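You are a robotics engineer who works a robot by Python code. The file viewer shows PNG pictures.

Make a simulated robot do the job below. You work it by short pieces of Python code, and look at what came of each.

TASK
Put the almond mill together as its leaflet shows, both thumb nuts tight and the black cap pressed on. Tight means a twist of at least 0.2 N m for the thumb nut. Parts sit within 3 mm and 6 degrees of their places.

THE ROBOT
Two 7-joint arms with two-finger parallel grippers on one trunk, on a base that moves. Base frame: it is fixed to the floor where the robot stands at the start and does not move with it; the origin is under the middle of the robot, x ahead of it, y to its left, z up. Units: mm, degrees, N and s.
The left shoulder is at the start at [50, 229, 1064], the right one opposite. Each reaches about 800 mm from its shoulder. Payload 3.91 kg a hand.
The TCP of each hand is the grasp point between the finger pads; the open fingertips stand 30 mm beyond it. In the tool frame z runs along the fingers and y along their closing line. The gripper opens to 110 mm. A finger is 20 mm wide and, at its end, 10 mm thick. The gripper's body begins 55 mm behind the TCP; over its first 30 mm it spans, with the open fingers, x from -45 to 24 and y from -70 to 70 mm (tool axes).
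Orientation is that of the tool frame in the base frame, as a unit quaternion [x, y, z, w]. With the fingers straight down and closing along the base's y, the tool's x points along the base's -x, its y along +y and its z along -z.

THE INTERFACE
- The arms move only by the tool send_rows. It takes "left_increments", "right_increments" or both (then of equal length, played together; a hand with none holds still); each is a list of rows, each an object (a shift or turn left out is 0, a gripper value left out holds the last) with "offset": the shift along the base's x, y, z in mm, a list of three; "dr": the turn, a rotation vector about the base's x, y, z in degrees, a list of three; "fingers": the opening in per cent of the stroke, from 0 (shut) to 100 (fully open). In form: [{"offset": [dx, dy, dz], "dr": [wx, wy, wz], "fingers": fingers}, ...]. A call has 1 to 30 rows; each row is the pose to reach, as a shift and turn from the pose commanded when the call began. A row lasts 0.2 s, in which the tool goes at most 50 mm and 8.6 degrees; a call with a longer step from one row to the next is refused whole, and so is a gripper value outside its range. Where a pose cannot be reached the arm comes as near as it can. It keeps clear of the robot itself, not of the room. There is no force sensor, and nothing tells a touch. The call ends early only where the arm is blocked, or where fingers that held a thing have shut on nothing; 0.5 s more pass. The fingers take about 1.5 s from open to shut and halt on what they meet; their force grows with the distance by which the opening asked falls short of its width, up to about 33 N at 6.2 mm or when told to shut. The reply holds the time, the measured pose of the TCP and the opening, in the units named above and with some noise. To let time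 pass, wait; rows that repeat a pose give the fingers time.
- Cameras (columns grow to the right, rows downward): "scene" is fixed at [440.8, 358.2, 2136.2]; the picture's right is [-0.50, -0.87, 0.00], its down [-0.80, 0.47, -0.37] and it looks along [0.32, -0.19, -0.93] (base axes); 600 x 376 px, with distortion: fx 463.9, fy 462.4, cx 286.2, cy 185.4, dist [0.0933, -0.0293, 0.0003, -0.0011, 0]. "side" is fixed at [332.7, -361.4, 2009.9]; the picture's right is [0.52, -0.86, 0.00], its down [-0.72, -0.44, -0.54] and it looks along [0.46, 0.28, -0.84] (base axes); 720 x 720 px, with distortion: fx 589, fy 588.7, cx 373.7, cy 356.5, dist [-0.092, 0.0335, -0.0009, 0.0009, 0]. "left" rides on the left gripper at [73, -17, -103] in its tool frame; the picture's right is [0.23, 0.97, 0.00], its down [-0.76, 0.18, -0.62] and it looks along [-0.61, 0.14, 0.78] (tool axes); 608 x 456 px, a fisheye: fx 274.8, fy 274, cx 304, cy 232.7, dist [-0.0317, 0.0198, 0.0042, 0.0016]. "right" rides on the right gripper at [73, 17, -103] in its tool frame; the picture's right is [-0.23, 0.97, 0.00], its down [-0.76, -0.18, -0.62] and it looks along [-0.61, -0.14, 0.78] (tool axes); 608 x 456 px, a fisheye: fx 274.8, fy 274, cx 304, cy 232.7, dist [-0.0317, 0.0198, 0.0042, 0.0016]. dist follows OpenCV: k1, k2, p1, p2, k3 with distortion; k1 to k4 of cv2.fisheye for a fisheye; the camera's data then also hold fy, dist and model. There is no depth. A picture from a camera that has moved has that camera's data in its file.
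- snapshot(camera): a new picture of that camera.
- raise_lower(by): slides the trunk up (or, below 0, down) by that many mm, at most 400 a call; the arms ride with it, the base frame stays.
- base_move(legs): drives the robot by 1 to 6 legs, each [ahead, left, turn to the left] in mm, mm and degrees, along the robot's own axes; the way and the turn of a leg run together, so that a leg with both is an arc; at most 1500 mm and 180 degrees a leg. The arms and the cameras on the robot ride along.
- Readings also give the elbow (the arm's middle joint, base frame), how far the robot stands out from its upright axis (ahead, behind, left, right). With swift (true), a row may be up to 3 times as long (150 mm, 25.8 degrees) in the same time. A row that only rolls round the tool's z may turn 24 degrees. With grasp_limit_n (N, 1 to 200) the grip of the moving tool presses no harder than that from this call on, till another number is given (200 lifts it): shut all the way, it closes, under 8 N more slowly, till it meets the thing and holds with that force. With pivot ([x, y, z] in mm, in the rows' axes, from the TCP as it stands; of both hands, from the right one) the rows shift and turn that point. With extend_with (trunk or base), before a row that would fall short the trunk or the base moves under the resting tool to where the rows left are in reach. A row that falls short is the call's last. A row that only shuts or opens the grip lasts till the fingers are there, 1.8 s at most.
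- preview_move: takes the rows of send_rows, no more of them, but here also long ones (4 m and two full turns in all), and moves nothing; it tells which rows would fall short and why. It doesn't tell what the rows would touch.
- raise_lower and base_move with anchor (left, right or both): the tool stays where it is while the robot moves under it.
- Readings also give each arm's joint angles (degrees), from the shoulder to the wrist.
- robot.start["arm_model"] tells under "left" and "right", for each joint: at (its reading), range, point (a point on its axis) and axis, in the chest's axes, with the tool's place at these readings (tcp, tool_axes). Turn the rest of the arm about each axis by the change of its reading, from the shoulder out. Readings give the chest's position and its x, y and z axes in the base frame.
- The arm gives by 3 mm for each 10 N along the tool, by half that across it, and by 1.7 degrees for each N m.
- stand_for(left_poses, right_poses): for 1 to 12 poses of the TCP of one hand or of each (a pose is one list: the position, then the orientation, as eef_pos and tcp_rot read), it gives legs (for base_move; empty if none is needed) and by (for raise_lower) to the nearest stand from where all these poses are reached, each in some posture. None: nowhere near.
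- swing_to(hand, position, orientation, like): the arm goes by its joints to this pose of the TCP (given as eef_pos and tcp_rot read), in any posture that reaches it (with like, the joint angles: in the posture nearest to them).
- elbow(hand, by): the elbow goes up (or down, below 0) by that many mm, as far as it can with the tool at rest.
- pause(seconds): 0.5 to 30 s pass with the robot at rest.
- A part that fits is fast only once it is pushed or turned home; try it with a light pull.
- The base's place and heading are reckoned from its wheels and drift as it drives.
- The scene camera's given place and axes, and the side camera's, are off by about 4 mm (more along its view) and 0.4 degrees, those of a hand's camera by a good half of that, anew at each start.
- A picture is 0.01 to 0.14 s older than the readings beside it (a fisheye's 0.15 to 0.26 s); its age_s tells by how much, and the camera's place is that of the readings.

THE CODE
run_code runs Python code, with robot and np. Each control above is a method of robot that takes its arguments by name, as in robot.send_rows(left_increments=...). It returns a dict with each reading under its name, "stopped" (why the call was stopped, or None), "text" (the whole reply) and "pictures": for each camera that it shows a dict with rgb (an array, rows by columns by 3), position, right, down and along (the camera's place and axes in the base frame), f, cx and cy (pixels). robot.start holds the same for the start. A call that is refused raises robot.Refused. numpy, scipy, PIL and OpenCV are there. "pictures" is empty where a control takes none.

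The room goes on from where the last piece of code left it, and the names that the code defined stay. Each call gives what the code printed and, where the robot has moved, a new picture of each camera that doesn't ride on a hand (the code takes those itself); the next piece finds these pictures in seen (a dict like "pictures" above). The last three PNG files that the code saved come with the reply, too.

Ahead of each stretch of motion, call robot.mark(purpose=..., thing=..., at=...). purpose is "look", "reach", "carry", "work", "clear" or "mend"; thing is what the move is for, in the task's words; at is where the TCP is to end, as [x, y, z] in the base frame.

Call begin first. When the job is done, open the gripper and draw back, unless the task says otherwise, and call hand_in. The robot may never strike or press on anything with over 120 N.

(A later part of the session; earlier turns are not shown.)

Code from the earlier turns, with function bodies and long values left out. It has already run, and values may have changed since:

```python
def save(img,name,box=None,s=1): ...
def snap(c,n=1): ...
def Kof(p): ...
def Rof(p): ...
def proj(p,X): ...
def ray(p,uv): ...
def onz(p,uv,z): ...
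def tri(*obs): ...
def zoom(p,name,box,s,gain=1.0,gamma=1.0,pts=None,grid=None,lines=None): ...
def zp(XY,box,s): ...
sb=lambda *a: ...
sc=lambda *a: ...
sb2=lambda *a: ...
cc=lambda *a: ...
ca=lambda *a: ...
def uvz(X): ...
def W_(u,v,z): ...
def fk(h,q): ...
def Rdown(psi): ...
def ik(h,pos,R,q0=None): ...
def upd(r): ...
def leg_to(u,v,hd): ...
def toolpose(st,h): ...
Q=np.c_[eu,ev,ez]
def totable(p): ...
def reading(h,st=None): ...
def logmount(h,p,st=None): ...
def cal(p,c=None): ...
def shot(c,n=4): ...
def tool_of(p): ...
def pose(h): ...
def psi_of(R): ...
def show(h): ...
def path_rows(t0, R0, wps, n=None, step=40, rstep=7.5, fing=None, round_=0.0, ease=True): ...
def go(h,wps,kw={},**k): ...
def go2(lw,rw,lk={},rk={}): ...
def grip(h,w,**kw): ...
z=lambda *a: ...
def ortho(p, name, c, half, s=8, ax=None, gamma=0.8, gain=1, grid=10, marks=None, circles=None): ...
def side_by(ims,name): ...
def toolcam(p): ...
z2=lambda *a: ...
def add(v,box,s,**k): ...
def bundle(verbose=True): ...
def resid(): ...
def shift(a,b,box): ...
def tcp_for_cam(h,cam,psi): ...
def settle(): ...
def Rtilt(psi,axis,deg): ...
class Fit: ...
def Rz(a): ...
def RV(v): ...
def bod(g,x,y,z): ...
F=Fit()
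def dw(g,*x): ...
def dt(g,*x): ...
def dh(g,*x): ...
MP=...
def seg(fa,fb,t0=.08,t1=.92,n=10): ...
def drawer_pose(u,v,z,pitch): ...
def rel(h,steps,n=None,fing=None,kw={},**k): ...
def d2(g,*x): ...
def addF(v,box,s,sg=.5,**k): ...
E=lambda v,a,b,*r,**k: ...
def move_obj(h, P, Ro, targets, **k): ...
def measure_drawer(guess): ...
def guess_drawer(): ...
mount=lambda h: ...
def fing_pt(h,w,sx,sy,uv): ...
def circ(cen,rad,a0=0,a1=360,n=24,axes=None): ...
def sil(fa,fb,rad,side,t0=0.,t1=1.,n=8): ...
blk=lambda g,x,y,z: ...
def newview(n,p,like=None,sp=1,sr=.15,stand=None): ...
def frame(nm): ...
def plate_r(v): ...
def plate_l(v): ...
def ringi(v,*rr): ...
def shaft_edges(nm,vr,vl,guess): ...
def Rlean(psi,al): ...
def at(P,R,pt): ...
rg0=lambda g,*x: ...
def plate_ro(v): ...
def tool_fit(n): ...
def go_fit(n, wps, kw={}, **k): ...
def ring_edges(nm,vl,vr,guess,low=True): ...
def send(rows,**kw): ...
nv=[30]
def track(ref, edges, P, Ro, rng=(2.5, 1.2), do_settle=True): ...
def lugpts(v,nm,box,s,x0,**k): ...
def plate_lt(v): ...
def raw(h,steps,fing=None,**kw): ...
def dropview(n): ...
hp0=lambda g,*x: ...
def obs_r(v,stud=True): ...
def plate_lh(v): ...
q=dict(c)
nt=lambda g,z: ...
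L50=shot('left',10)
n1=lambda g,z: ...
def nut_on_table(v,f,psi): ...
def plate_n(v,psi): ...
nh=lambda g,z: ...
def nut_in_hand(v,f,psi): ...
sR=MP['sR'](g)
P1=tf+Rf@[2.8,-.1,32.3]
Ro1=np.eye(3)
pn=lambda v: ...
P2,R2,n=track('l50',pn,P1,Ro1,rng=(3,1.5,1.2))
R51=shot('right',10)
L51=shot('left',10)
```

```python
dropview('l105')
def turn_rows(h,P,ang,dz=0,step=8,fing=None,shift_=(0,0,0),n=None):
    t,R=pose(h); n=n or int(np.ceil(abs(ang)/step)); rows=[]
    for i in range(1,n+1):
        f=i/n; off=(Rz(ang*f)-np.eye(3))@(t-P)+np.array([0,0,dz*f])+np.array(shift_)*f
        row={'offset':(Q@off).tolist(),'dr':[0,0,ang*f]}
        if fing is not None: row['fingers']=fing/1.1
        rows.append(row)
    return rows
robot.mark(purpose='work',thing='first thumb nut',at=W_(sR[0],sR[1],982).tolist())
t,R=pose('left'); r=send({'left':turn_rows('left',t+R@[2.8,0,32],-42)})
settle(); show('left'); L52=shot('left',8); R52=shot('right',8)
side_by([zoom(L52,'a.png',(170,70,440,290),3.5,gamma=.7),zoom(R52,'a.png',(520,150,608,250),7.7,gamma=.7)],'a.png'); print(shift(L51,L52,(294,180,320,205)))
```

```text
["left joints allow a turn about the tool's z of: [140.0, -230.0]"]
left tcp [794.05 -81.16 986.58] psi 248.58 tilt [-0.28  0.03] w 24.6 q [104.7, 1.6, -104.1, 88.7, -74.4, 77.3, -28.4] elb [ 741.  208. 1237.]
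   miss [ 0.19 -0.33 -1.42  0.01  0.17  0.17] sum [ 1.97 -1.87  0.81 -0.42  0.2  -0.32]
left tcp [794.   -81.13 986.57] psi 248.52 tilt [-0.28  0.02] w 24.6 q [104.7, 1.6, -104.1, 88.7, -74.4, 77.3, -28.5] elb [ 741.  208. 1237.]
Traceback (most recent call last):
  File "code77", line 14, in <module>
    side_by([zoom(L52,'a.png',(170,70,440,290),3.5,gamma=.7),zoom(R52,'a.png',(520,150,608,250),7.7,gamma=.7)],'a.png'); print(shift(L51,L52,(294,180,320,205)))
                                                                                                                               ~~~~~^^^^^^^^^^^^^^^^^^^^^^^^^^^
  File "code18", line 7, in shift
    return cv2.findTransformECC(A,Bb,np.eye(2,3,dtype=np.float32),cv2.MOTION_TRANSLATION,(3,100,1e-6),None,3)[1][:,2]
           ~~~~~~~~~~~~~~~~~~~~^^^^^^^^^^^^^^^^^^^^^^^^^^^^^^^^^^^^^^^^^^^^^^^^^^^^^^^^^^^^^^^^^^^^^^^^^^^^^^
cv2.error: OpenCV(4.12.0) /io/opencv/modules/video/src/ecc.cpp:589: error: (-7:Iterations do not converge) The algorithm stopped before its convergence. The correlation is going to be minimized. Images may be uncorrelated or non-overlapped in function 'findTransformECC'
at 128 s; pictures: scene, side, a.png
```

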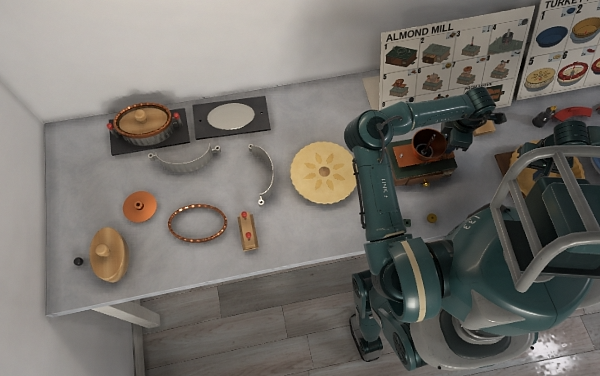

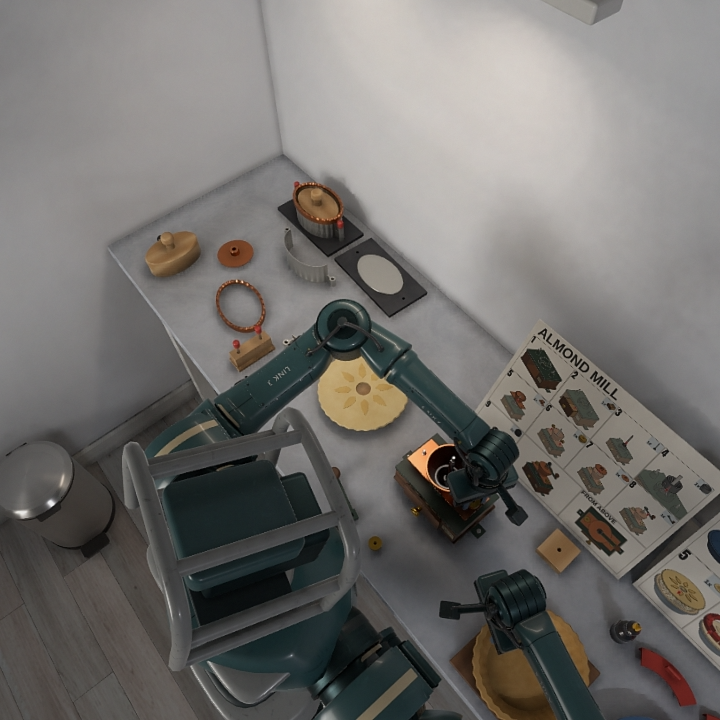

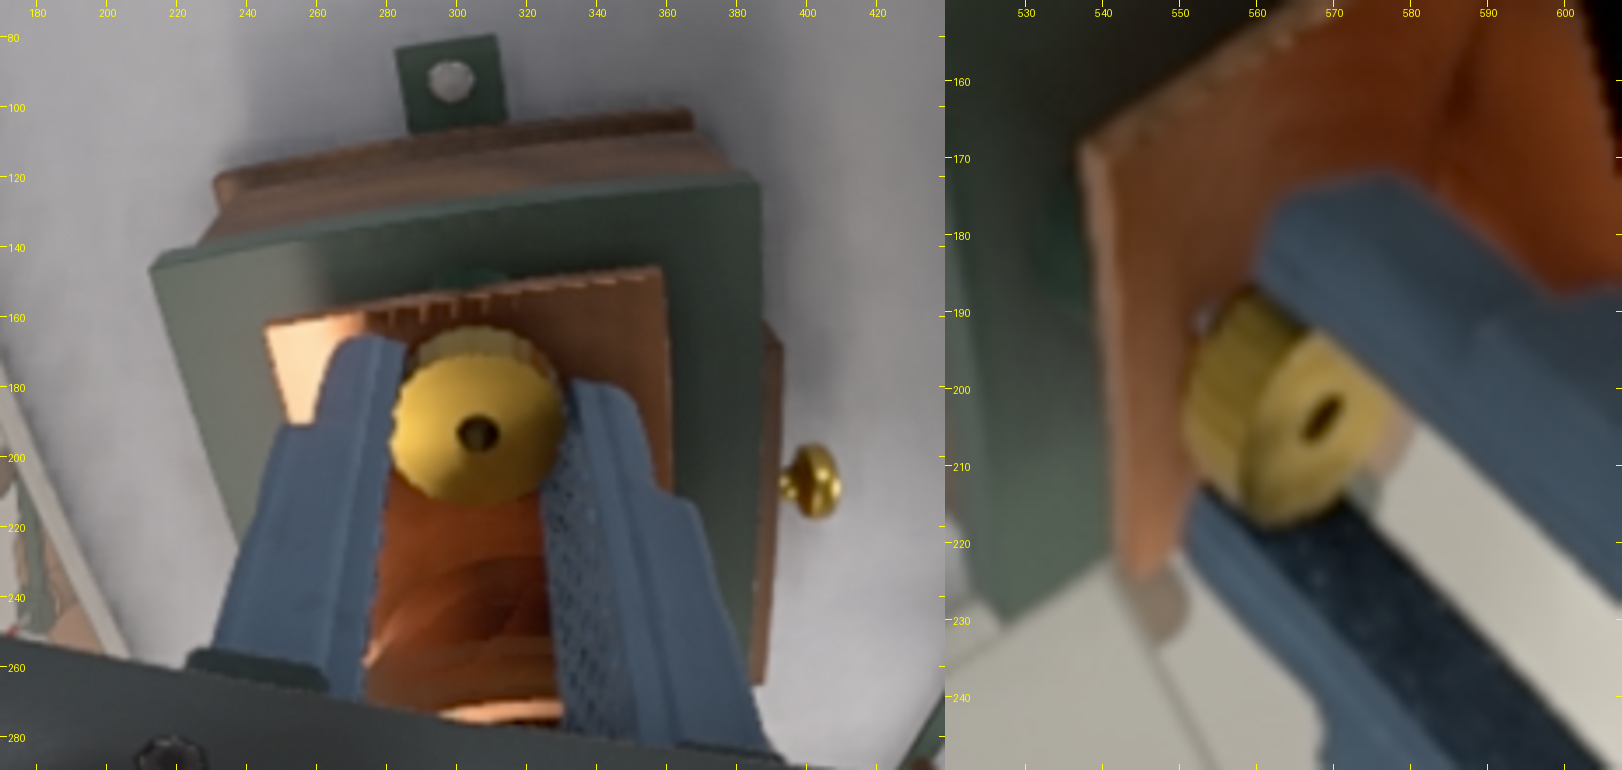

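```python
def nut_height_r(p,guess,full=True,draw=None):
    nv[0]+=1; n='r%d'%nv[0]; newview(n,p,'r50',stand='s3'); obs_r(n,False); E(n,'xA0','xB0');E(n,'xB0','xC0',.02,.4)
    for rg in [2.5,1.2]: F.search(rg,views=[n]); q(lambda:F.solve(free=['e_'+n],views=[n]))
    nm='nz'+n; F.par(**{nm:([sR[0],sR[1],guess],np.array([.3,.3,3]))}); f=lambda g,z:getattr(g,nm)+[0,0,z]
    F.edge(n,circ(lambda g:f(g,g.z0),lambda g:g.Rn,200 if full else 255,305,10),.3); F.edge(n,circ(lambda g:f(g,g.Hn),lambda g:g.Rn,315,350,4),.4)
    for rg in [2,1.2]: F.search(rg,views=[n]); q(lambda:F.solve(free=[nm],views=[n]))
    return F.v[nm].copy(),n
import io,contextlib
def q(fn):
    with contextlib.redirect_stdout(io.StringIO()): return fn()
a,na=nut_height_r(R51,954.5,False); b,nb=nut_height_r(R52,953.8,False); c,nc=nut_height_r(R52,953.8); print(a,b,c)
side_by([F.draw(k,'a.png',(530,165,595,235),9,gamma=.7) for k in (na,nc)],'a.png')
c_=F.cam(nc); d=np.r_[sR[:2]-c_['position'][:2],0]; d/=np.linalg.norm(d)
ortho(c_,'b.png',(sR[0],sR[1],957),(22,18),s=20,ax=(np.cross(d,[0,0,1]),(0,0,1)),grid=5)
```

```text
[794.93 -78.3  955.86] [795.33 -79.03 954.41] [795.34 -79.06 954.35]
at 128 s; pictures: a.png, b.png
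```

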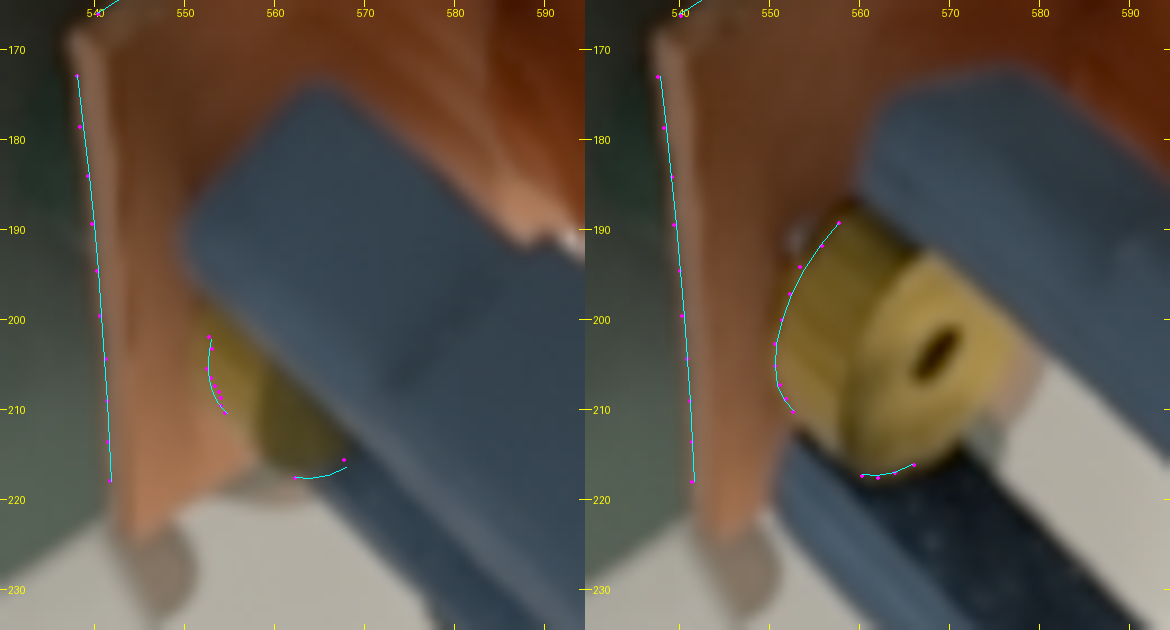

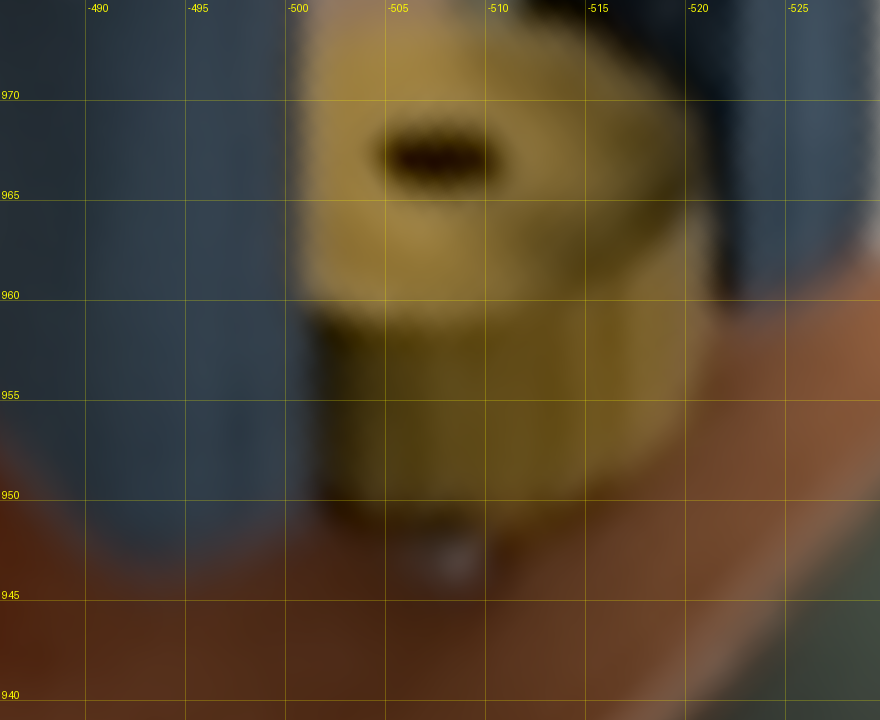

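```python
def clearance(theta,al,xo,w,zg=954,D=65.6):
    # least gap of fingers to hopper, and of gripper body to shaft; nut axis at origin, hopper at -D along the mean tool x
    R=Rlean(theta,al); t=np.array([0,0,zg])-R@[xo,0,26]
    pts=[(x,s*(w/2+y),z) for z in np.arange(-55,31,2.) for s in(-1,1) for x in np.linspace(-1,1,5)*(10.7 if z>-45 else 12.5) for y in np.linspace(0,11 if z>0 else 16.5,5)]
    X=t+np.array(pts)@R.T; h=X[:,2]-944.7; rr=np.hypot(X[:,0]+D,X[:,1]); Rh=np.interp(h,[0,12,55,58],[30,31,46,46])
    gap=np.where(h<=58,rr-Rh,np.hypot(np.maximum(rr-46,0),h-58)).min()
    Bd=t+np.array([(x,y,z) for x in np.linspace(-45,24,12) for y in np.linspace(-72,72,30) for z in(-55,-62,-70,-78)])@R.T
    gs=np.hypot(np.maximum(np.hypot(Bd[:,0]+D,Bd[:,1])-5,0),np.maximum(Bd[:,2]-1049,0)).min()
    return round(gap,1),round(gs,1)
for al in [0,10,15,20]: print(al,[(th_,*clearance(th_,al,-5,34)) for th_ in (30,35,45,50,55,60,65,70)])
tA,RA=pose('left'); NA=tA+RA@[2.8,0,32]; print('nut axis in readings',NA)
r=grip('left',34)
a,na=nut_height_r(shot('right',6),954.3); print('released',a)
r=go('left',[at((NA[0],NA[1],NA[2]-.5),Rdown(262),(-4,0,32)),at((NA[0],NA[1],NA[2]-.5),Rdown(303.5),(-5,0,32))],n=7,ease=False)
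r=grip('left',0)
t,R=pose('left'); print(R.T@(NA-t))
r=send({'left':turn_rows('left',NA,-68,dz=-.6,step=8.5)})
settle(); show('left'); L53=shot('left',8); R53=shot('right',8); a,na=nut_height_r(R53,953.8); print(a)
side_by([zoom(L53,'a.png',(170,70,440,290),3.5,gamma=.7),F.draw(na,'a.png',(520,150,608,250),7.7,gamma=.7)],'a.png')
```

```text
0 [(30, np.float64(5.1), np.float64(11.8)), (35, np.float64(2.2), np.float64(8.7)), (45, np.float64(-3.3), np.float64(1.4)), (50, np.float64(-5.9), np.float64(0.0)), (55, np.float64(-8.2), np.float64(0.0)), (60, np.float64(-10.3), np.float64(0.0)), (65, np.float64(-12.0), np.float64(0.0)), (70, np.float64(-13.3), np.float64(0.0))]
10 [(30, np.float64(-3.3), np.float64(0.0)), (35, np.float64(-6.2), np.float64(0.0)), (45, np.float64(-11.3), np.float64(0.0)), (50, np.float64(-13.3), np.float64(0.0)), (55, np.float64(-15.0), np.float64(0.0)), (60, np.float64(-16.1), np.float64(0.0)), (65, np.float64(-16.7), np.float64(0.0)), (70, np.float64(-16.7), np.float64(0.0))]
15 [(30, np.float64(-7.9), np.float64(0.0)), (35, np.float64(-10.7), np.float64(0.0)), (45, np.float64(-15.5), np.float64(0.0)), (50, np.float64(-17.2), np.float64(0.0)), (55, np.float64(-18.3), np.float64(0.0)), (60, np.float64(-18.8), np.float64(0.0)), (65, np.float64(-18.5), np.float64(0.0)), (70, np.float64(-17.6), np.float64(0.0))]
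20 [(30, np.float64(-12.7), np.float64(0.0)), (35, np.float64(-15.5), np.float64(0.0)), (45, np.float64(-19.7), np.float64(0.0)), (50, np.float64(-20.9), np.float64(0.0)), (55, np.float64(-21.3), np.float64(0.0)), (60, np.float64(-20.9), np.float64(0.0)), (65, np.float64(-19.7), np.float64(0.0)), (70, np.float64(-17.9), np.float64(0.0))]
nut axis in readings [792.82 -83.72 954.57]
["left joints allow a turn about the tool's z of: [140.0, -230.0]"]
left tcp [795.63 -81.04 984.56] psi 248.54 tilt [-0.22  0.01] w 33.6 q [104.5, 1.5, -104.2, 88.5, -74.6, 77.1, -28.6] elb [ 740.  207. 1235.]
   miss [ 1.63  0.09 -2.01 -0.01 -0.06  0.02] sum [ 3.6  -1.78 -1.2  -0.43  0.14 -0.3 ]
released [795.37 -79.15 954.44]
["left joints allow a turn about the tool's z of: [200.0, -170.0]"]
left tcp [794.98 -87.94 987.2 ] psi 303.66 tilt [0.1 0.1] w 33.6 q [108.4, -0.8, -108.2, 87.5, -70.1, 73.4, 25.6] elb [ 733.  192. 1255.]
   miss [-0.61 -0.05  1.12  0.1  -0.1   0.16] sum [ 2.99 -1.83 -0.07 -0.33  0.05 -0.14]
["left joints allow a turn about the tool's z of: [200.0, -170.0]"]
left tcp [795.67 -87.43 986.99] psi 303.72 tilt [0.27 0.27] w 24.5 q [108.4, -0.9, -108.3, 87.4, -70.2, 73.4, 25.6] elb [ 735.  195. 1253.]
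   miss [ 0.69  0.51 -0.2   0.17 -0.17  0.06] sum [ 3.69 -1.32 -0.27 -0.16 -0.13 -0.08]
[-4.62  0.52 32.42]
["left joints allow a turn about the tool's z of: [130.0, -240.0]"]
left tcp [789.35 -88.28 987.  ] psi 235.35 tilt [ 0.34 -0.05] w 24.5 q [103.4, 0.9, -102.6, 89.0, -76.5, 78.2, -39.9] elb [ 742.  203. 1231.]
   miss [-1.1  -0.54  0.61  0.09  0.02 -0.37] sum [ 2.58 -1.86  0.33 -0.06 -0.11 -0.45]
left tcp [789.39 -88.24 987.  ] psi 235.38 tilt [ 0.33 -0.06] w 24.5 q [103.4, 0.9, -102.6, 89.0, -76.5, 78.2, -39.9] elb [ 742.  203. 1231.]
[795.19 -78.82 954.16]
at 133 s; pictures: scene, side, a.png
```

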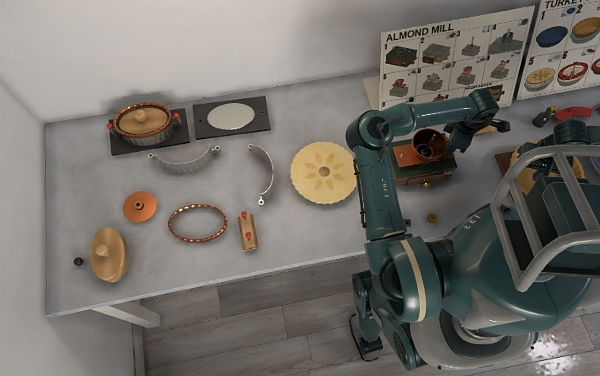

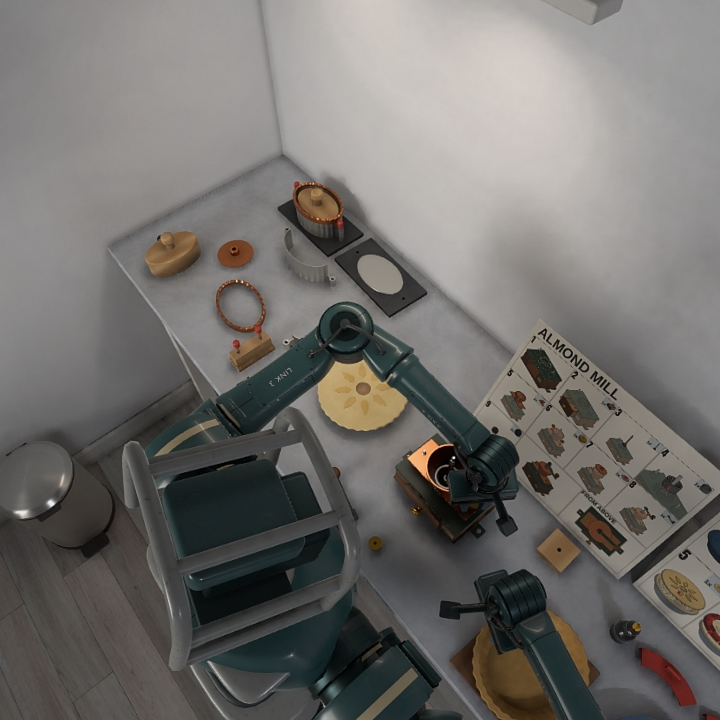

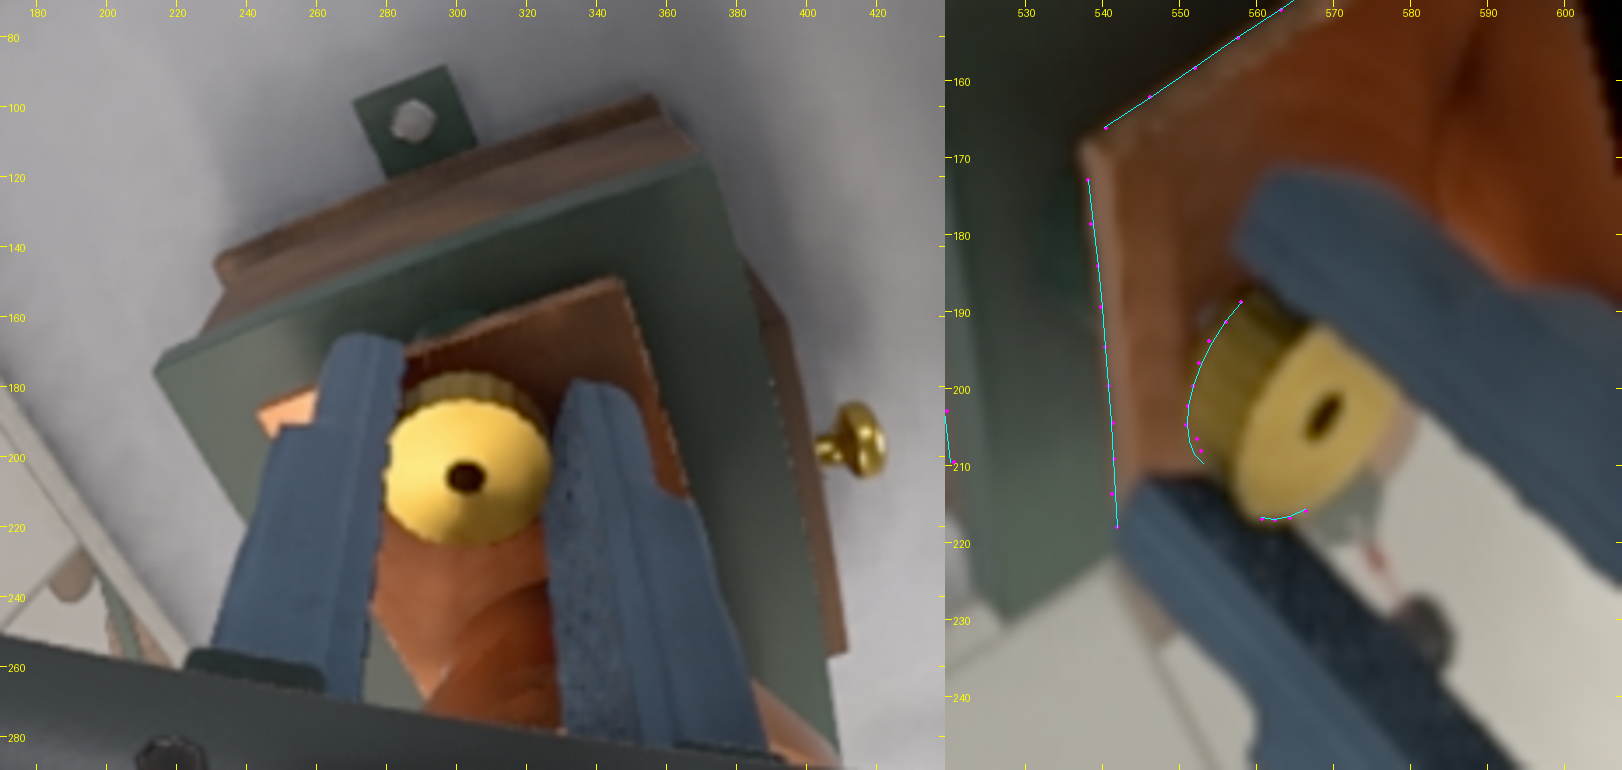

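```python
show('left'); show('right')
p=shot('right',8); zoom(p,'a.png',(480,130,608,270),6)
p=shot('left',8); zoom(p,'b.png',(0,0,608,456),2)
```

```text
left tcp [789.39 -88.24 987.  ] psi 235.38 tilt [ 0.33 -0.06] w 24.5 q [103.4, 0.9, -102.6, 89.0, -76.5, 78.2, -39.9] elb [ 742.  203. 1231.]
right tcp [ 667.47 -250.5   987.52] psi 155.09 tilt [ 0.03 -0.36] w 45.3 q [105.7, 71.5, -103.5, 144.0, -86.0, 87.2, -82.9] elb [ 559. -528. 1194.]
at 133 s; pictures: a.png, b.png
```

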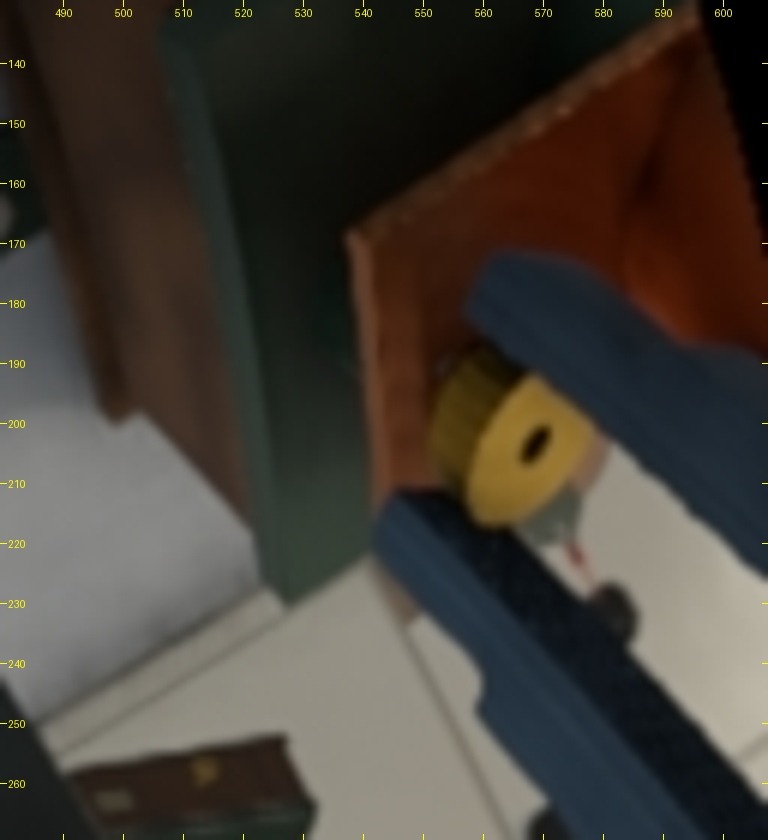

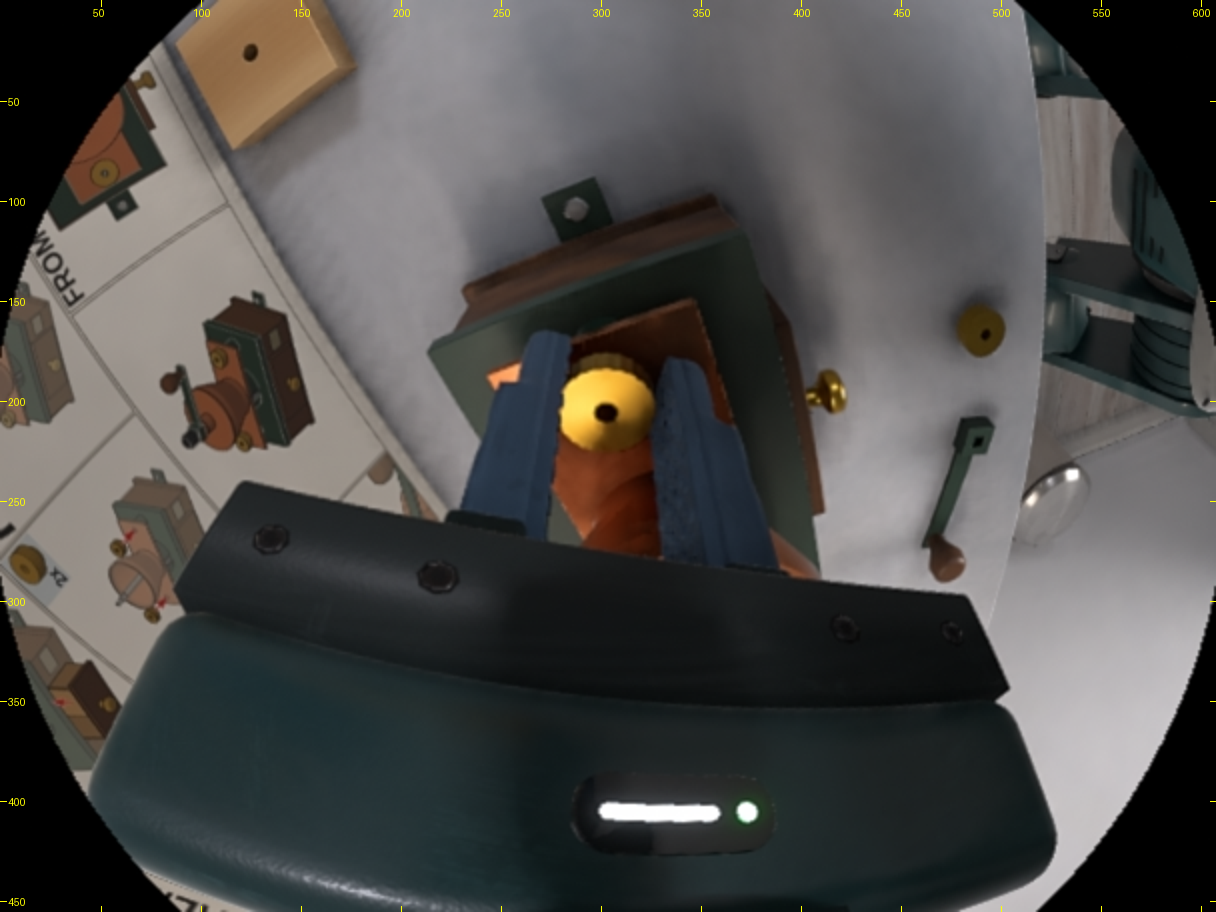

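```python
hist=[]
def nut_now(g):
    P,n=nut_height_r(shot('right',8),g); 
    try: dropview(n)
    except Exception as e: print('drop',e)
    return P
print(nut_now(954.2))
robot.mark(purpose='work',thing='thumb nut',at=W_(*pose('left')[0]).tolist())
grip('left',34)
go('left',[at(NA+[0,0,-.3],Rdown(303.5),(-5,0,32))],rstep=8.5,ease=False)
settle(); print('open',nut_now(954.2))
grip('left',0)
send({'left':turn_rows('left',NA,-68,dz=-1.0,step=8.5)})
settle(); print('after',nut_now(953.8))
p=shot('right',8); zoom(p,'a.png',(520,160,608,240),10)
```

```text
[795.25 -78.91 954.11]
["left joints allow a turn about the tool's z of: [130.0, -240.0]"]
left tcp [790.21 -88.44 986.12] psi 235.39 tilt [ 0.3  -0.11] w 33.7 q [103.3, 0.7, -102.6, 88.7, -76.5, 78.1, -40.0] elb [ 743.  202. 1232.]
   miss [ 0.82 -0.21 -0.88 -0.05  0.03  0.01] sum [ 3.4  -2.06 -0.55 -0.11 -0.07 -0.45]
["left joints allow a turn about the tool's z of: [200.0, -170.0]"]
left tcp [795.08 -85.87 986.17] psi 303.77 tilt [-0.04 -0.18] w 33.7 q [107.9, -0.3, -107.7, 87.8, -70.7, 73.6, 25.7] elb [ 736.  197. 1254.]
   miss [-0.51  2.02 -0.1  -0.18  0.04  0.27] sum [ 2.89 -0.04 -0.65 -0.3  -0.04 -0.17]
open [795.22 -78.84 953.2 ]
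["left joints allow a turn about the tool's z of: [200.0, -170.0]"]
left tcp [796.32 -84.73 986.47] psi 303.56 tilt [ 0.01 -0.14] w 24.6 q [107.9, -0.3, -107.8, 87.8, -70.8, 73.6, 25.6] elb [ 736.  197. 1254.]
   miss [ 2.21  2.08 -0.03  0.12 -0.04  0.07] sum [ 5.1   2.03 -0.68 -0.17 -0.08 -0.11]
["left joints allow a turn about the tool's z of: [130.0, -240.0]"]
left tcp [790.53 -87.53 987.13] psi 235.49 tilt [-0.07  0.62] w 24.6 q [103.7, 0.3, -103.0, 88.0, -75.6, 78.7, -40.4] elb [ 742.  201. 1233.]
   miss [-2.67 -0.19  1.66  0.68 -0.05 -0.07] sum [ 2.43  1.84  0.98  0.51 -0.13 -0.18]
after [795.29 -78.95 954.03]
at 140 s; pictures: scene, side, a.png
```

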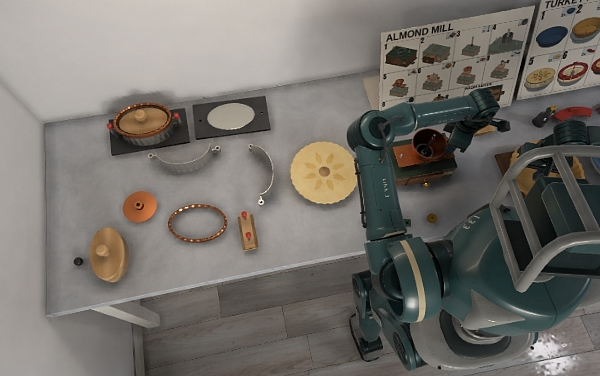

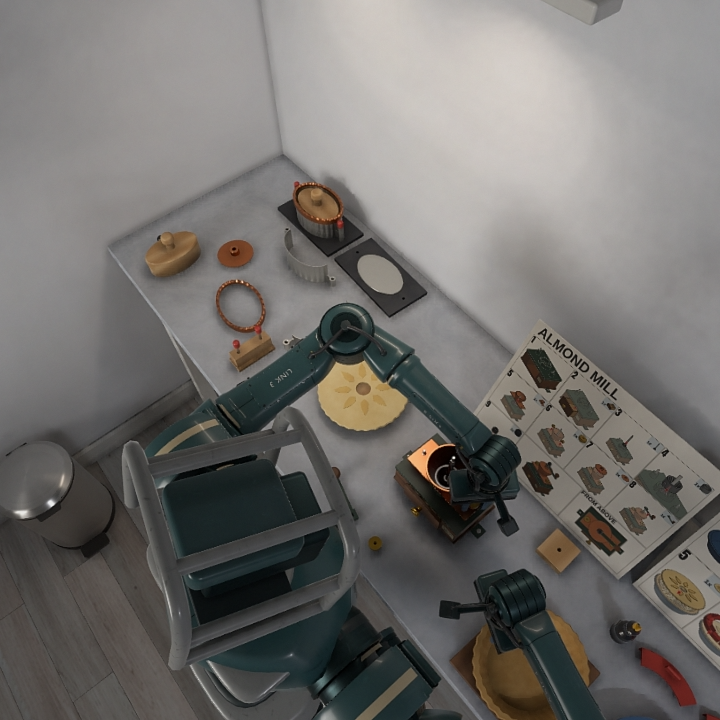

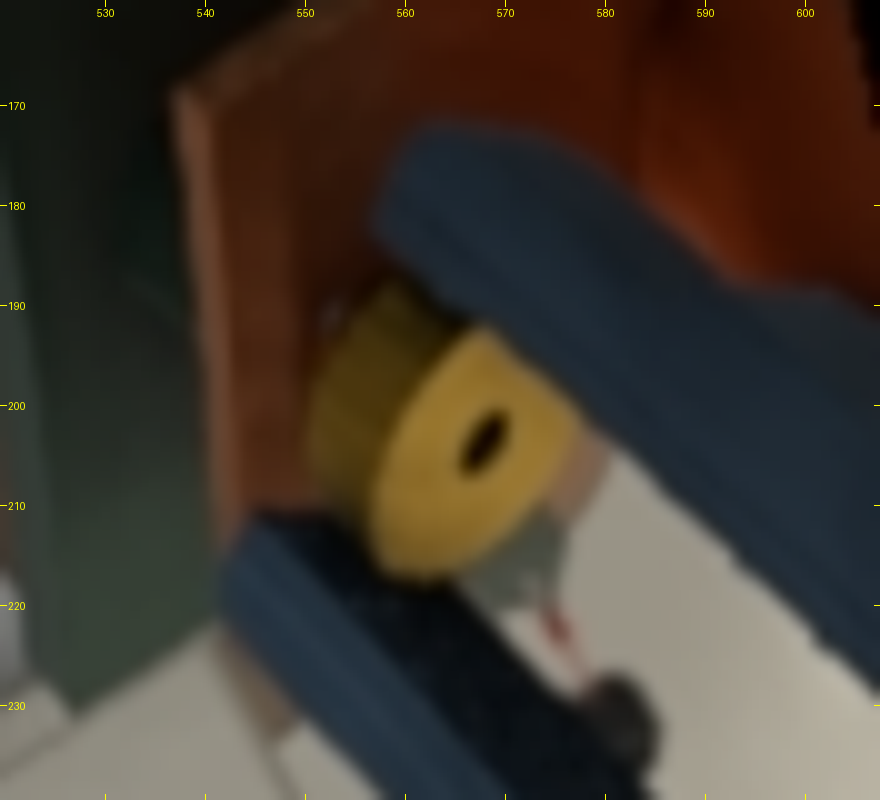

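```python
pr3=shot('right',16)
def elev(pp,name=None):
    c=np.array([sR[0],sR[1],955.]); d=c-pp['position']; d[2]=0; d/=np.linalg.norm(d); a=np.array([d[1],-d[0],0])
    return ortho(pp,name,c,(22,24),s=10,ax=(a,[0,0,1]),gamma=.55,grid=5)
P,n=nut_height_r(pr3,954); print(P,n)
ims=[elev(F.cam(v)) for v in ['r107','r110',n]]
side_by(ims,'a.png')
ims=[elev(F.cam(v)) for v in ['r106','r108','r109']]
side_by(ims,'b.png')
for v in ['r107','r108','r109','r110']:
    a=F.cam(v); b=F.cam(n)
    try: print(v,'hole',shift(a,b,(561,197,575,211)),'plate',shift(a,b,(528,155,552,182)))
    except Exception as e: print(v,e)
c=F.cam(n); print(proj(c,[sR[0],sR[1],947.9]),proj(c,[sR[0],sR[1],966.5]),proj(c,[sR[0],sR[1],965.5]))
```

```text
[795.3  -78.96 954.01] r114
r107 hole [-0.41 -0.26] plate [-0.4  -0.01]
r108 hole [-0.41 -0.26] plate [-0.4  -0.01]
r109 hole [-1.22  0.27] plate [-0.86  0.22]
r110 hole [-0.78  0.14] plate [-0.64  0.23]
[553.94 191.13] [567.83 203.76] [567.06 203.04]
at 140 s; pictures: a.png, b.png
```

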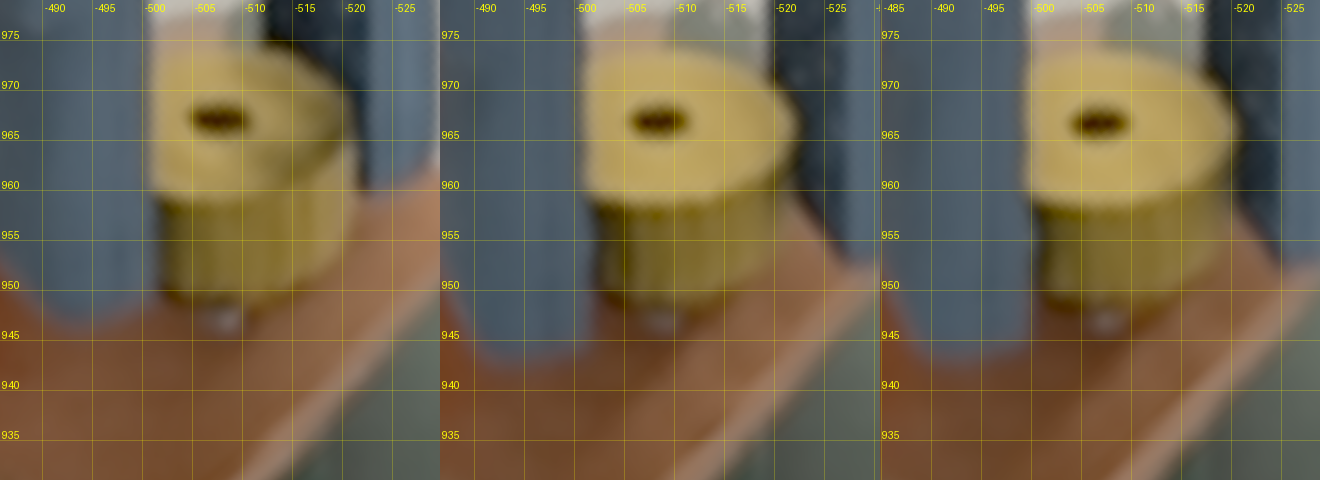

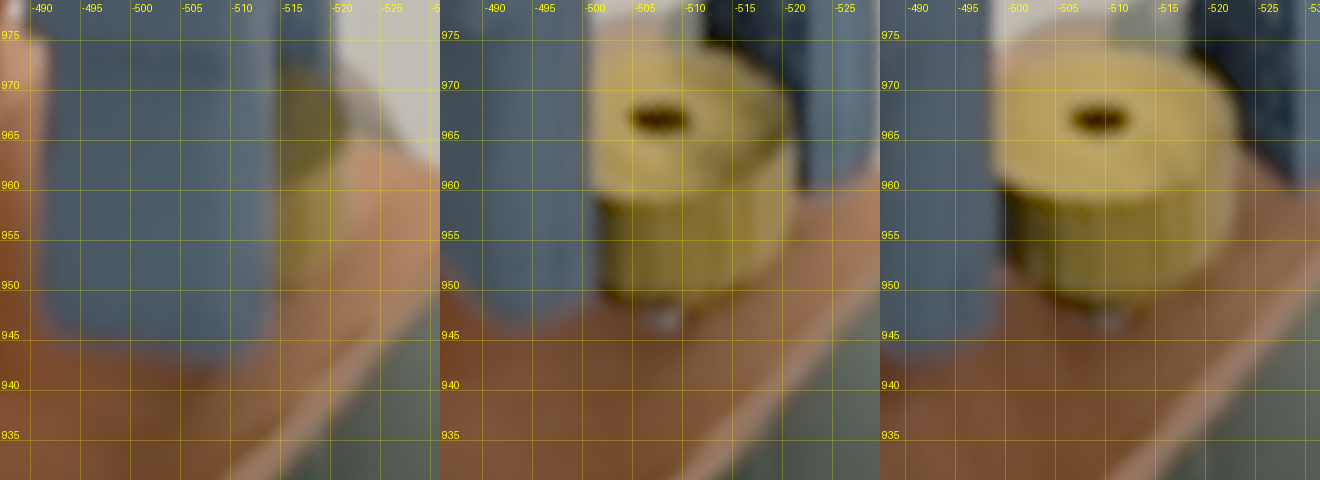

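```python
robot.mark(purpose='work',thing='thumb nut',at=W_(*(pose('left')[0]+[0,0,2.5])).tolist())
raw('left',[(0,0,2),(0,0,4)])
settle(); pr4=shot('right',12); P,n2=nut_height_r(pr4,954.5); print(P)
side_by([elev(F.cam(v)) for v in [n,n2]],'a.png')
```

```text
["left joints allow a turn about the tool's z of: [130.0, -240.0]"]
left tcp [790.59 -87.55 987.09] psi 235.42 tilt [-0.13  0.62] w 24.6 q [103.7, 0.3, -102.9, 88.1, -75.5, 78.7, -40.5] elb [ 742.  201. 1233.]
   miss [ 0.03 -0.02 -4.05 -0.02  0.06 -0.04] sum [ 2.46  1.82 -3.07  0.49 -0.07 -0.22]
[795.38 -79.1  954.  ]
at 141 s; pictures: scene, side, a.png
```

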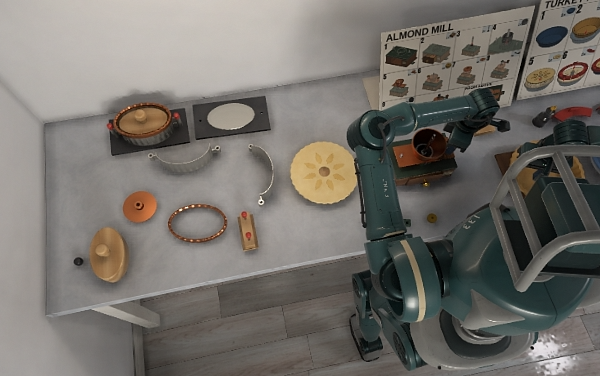

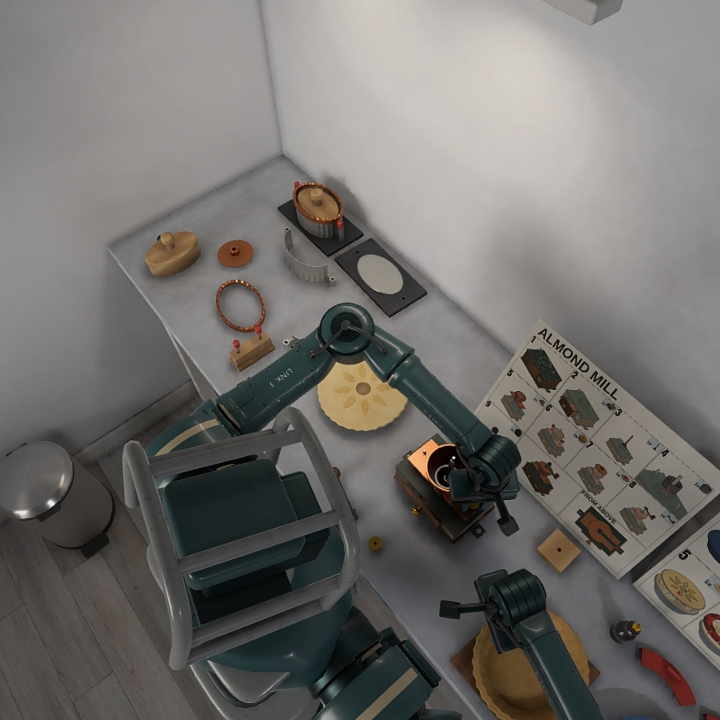

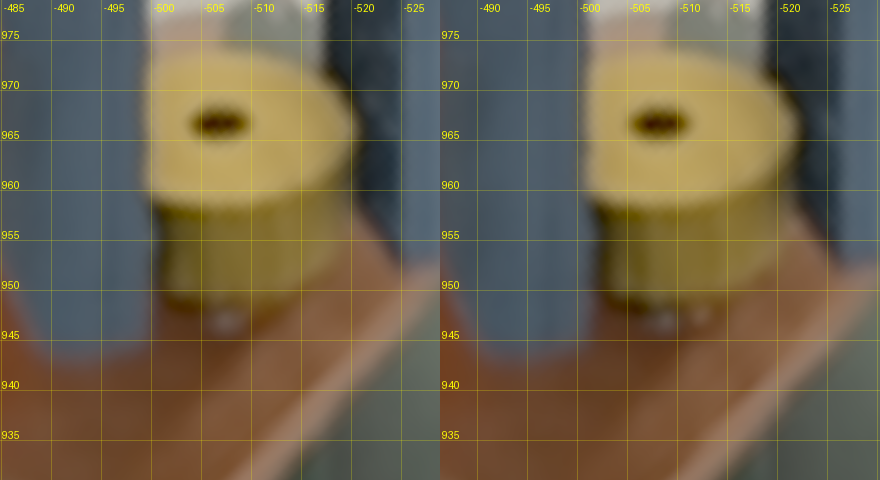

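```python
print(list(F.views.keys()))
side_by([elev(F.cam(v)) for v in ['r50',n2]],'a.png')
pl=shot('left',16); zoom(pl,'b.png',(60,130,180,240),8,gamma=.7)
zoom(pl,'c.png',(240,140,370,280),7,gamma=.6)
```

```text
['sc', 'si', 'l0', 'r0', 'l1', 'r1', 'd1', 'd2', 'r4', 'r3', 'd7', 'd6', 'si2', 'r5', 'r6', 'r7', 'd9', 'r11', 'd11', 'r12', 'd12', 'tleft', 'tright', 'r17', 'l17', 'r20', 'l20', 'r21', 'l21', 'r22', 'l22', 'l24', 'r24', 'l25', 'l28', 'r28', 'l31', 'l32', 'l33', 'r35', 'r23', 'r34', 'l34b', 'l37', 'r37', 'l40', 'l39', 'l41', 'l44', 'r44', 'l45', 'r45', 'l101', 'l102', 'l46', 'r46', 'l47', 'l48', 'l50', 'r50', 'r16', 'd14', 'l103', 'l104', 'r106', 'r107', 'r108', 'r109', 'r110', 'r114', 'r115']
at 141 s; pictures: a.png, b.png, c.png
```

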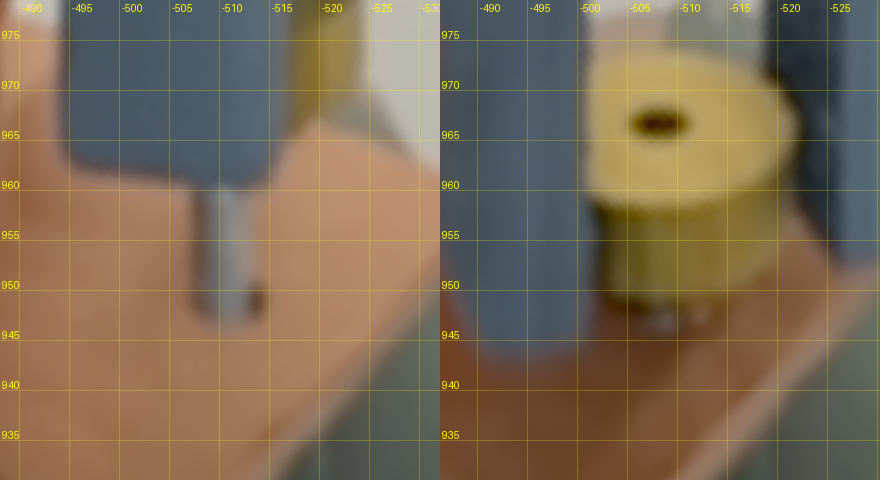

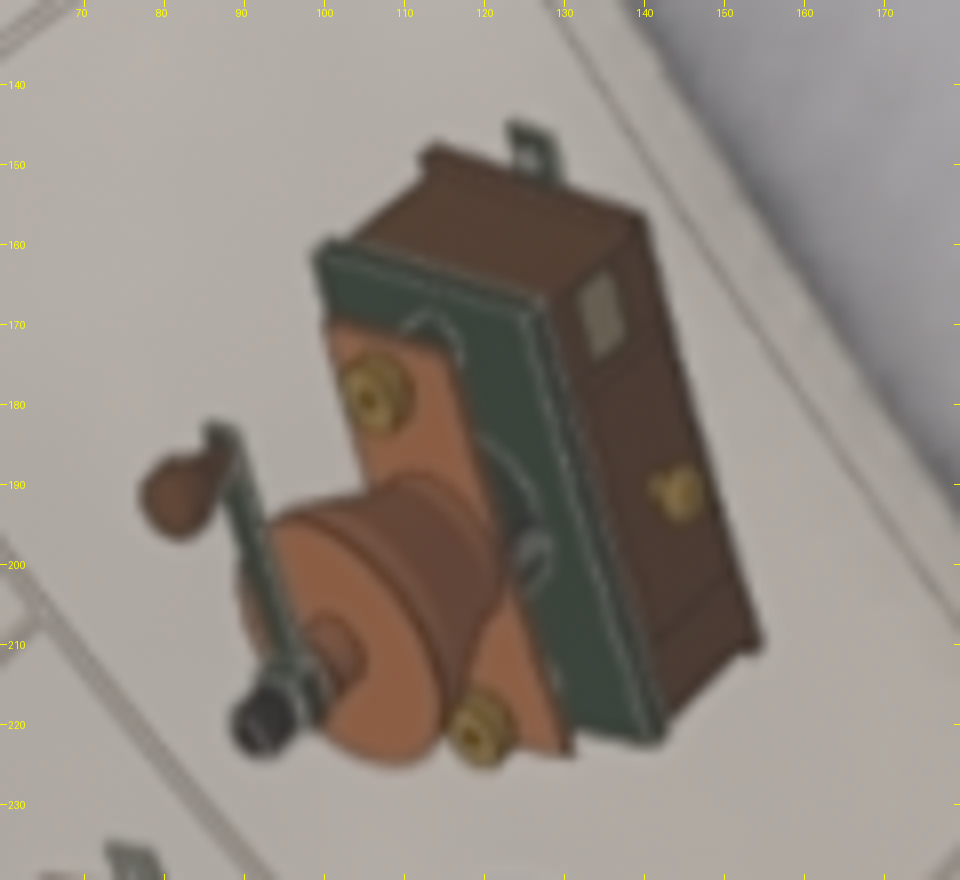

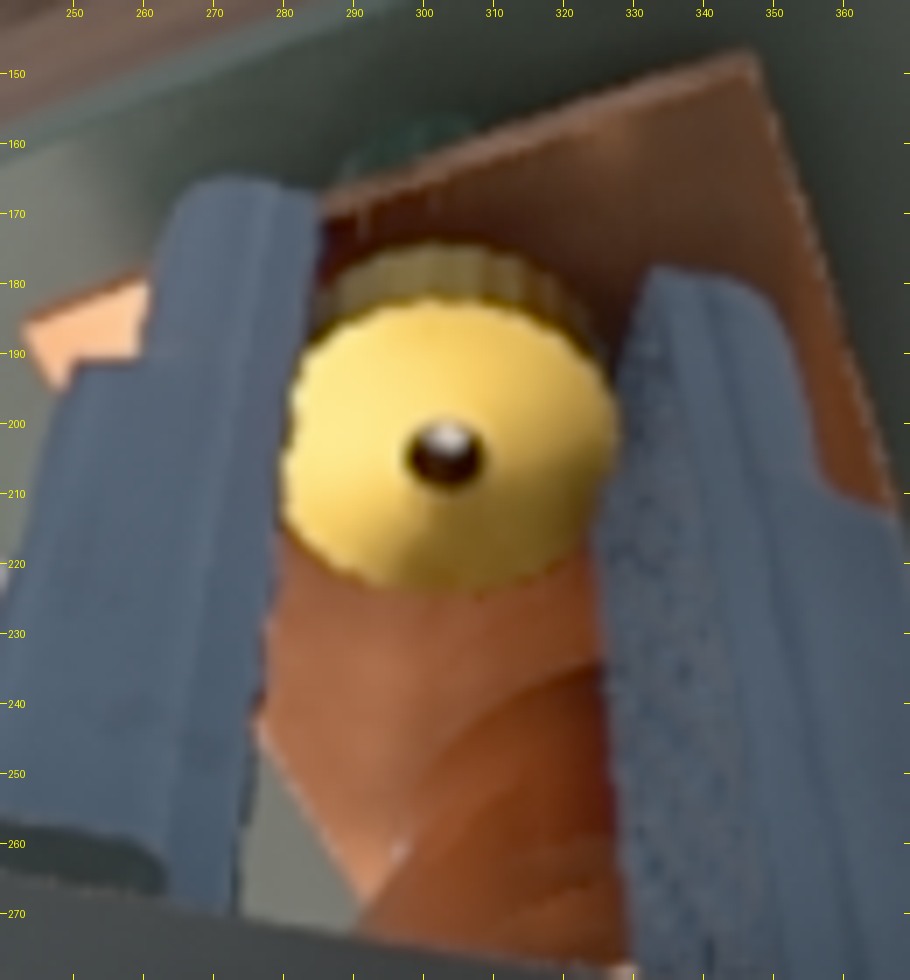

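```python
print(list(MP.keys()))
class G: pass
g=F.g() if hasattr(F,'g') else None
print([m for m in dir(F) if not m.startswith('__')])
```

```text
['BL', 'BR', 'FL', 'FR', 'bush', 'bodyFLbot', 'bodyFRbot', 'FRu', 'oRT', 'oLT', 'oRB', 'd1', 'h1', 'd2', 'h2', 'd3', 'h3', 'd5', 'h5', 'd4', 'h4', 'd6', 'h6', 'd7', 'h7', 'd8', 'h8', 'd9', 'h9', 'd10', 'h10', 'nut1', 'crankhole', 'crankknob', 'nut2', 'ring', 'hhole', 'hc1', 'hc2', 'htop', 'lidhole', 'leafL', 'tabL', 'leafTL', 'pastry', 'tabR', 'eye3', 'leafR', 'board', 'k1', 'k2', 'k3', 'k5', 'k4', 'k6', 'k7', 'k8', 'k9', 'k10', 'k11', 'k12', 'k13', 'h11', 'h12', 'h13', 'd11', 'd12', 'd13', 'oLB', 'FLu', 'BRu', 'dr11_1', 'dr11_2', 'dr11_3', 'dr11_5', 'dr11_4', 'dr11_6', 'dr11_7', 'dr11_8', 'dr11_9', 'dr11_10', 'dr11_11', 'dr11_12', 'dr11_13', 'dr12_1', 'dr12_2', 'dr12_3', 'dr12_5', 'dr12_4', 'dr12_6', 'dr12_7', 'dr12_8', 'dr12_9', 'dr12_10', 'dr12_11', 'dr12_12', 'dr12_13', 'bFR', 'bFL', 'bBL', 'bBR', 'bBL0', 'stop', 'sL', 'sR', 'sL0', 'sR0', 'col', 'col0', 'qA', 'qB', 'qC', 'qD', 'qH', 'qT', 'wA', 'wB', 'wC', 'wD', 'wH', 'wT', 'wA0', 'wB0', 'wC0', 'xA', 'xB', 'xC', 'xD', 'xT', 'xA0', 'xB0', 'xC0', 'xD0']
['bad', 'cam', 'cov', 'draw', 'edge', 'edges', 'extra', 'g', 'mu', 'par', 'pt', 'pts', 'rep', 'res_view', 'sd', 'search', 'sg', 'solve', 'v', 'view', 'views']
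at 141 s; pictures: none, as the robot has not moved
```

```python
for k in ['FR','FL','BR','BL','FRu','BRu','FLu','bFR','bFL','bBR','bodyFRbot','bodyFLbot','xA','xB','xC','xD','xT','tabR','tabL','leafL','leafR','leafTL','sR','sL']:
    print(k,MP[k](g))
# rectify leaflet
A=MP['leafL'](g);B=MP['leafR'](g);C=MP['leafTL'](g)
a=(B-A)/np.linalg.norm(B-A); b=C-A; b-=a*(a@b); b/=np.linalg.norm(b)
print(a,b,np.linalg.norm(B-A),np.linalg.norm(C-A))
LA,La,Lb=A,a,b
im=ortho(pl,'a.png',A+a*270+b*60,(150,65),s=4,ax=(a,b),grid=0)
```

```text
FR [ 741.17 -100.45  925.88]
FL [740.53  74.8  925.88]
BR [ 852.91 -100.04  925.88]
BL [852.27  75.21 925.88]
FRu [ 741.17 -100.45  915.81]
BRu [ 852.91 -100.04  915.81]
FLu [740.53  74.8  915.81]
bFR [ 853.23 -271.51  880.99]
bFL [ 851.59 -211.63  880.99]
bBR [ 913.1  -269.86  880.99]
bodyFRbot [ 740.51 -102.28  861.47]
bodyFLbot [739.86  76.62 861.47]
xA [827.3  -92.92 948.78]
xB [764.1  -93.45 949.  ]
xC [762.75  66.44 948.86]
xD [825.94  66.98 948.64]
xT [ 795.21  -13.19 1002.55]
tabR [ 795.39 -115.06  864.61]
tabL [793.67  90.74 868.24]
leafL [930.38  65.37 863.78]
leafR [ 933.62 -354.94  864.75]
leafTL [1083.36   67.81 1122.27]
sR [795.23 -78.84 959.87]
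sL [794.75  53.59 959.87]
[ 0.01 -1.    0.  ] [0.51 0.01 0.86] 420.31918357264306 300.3794432728231
at 141 s; pictures: a.png
```

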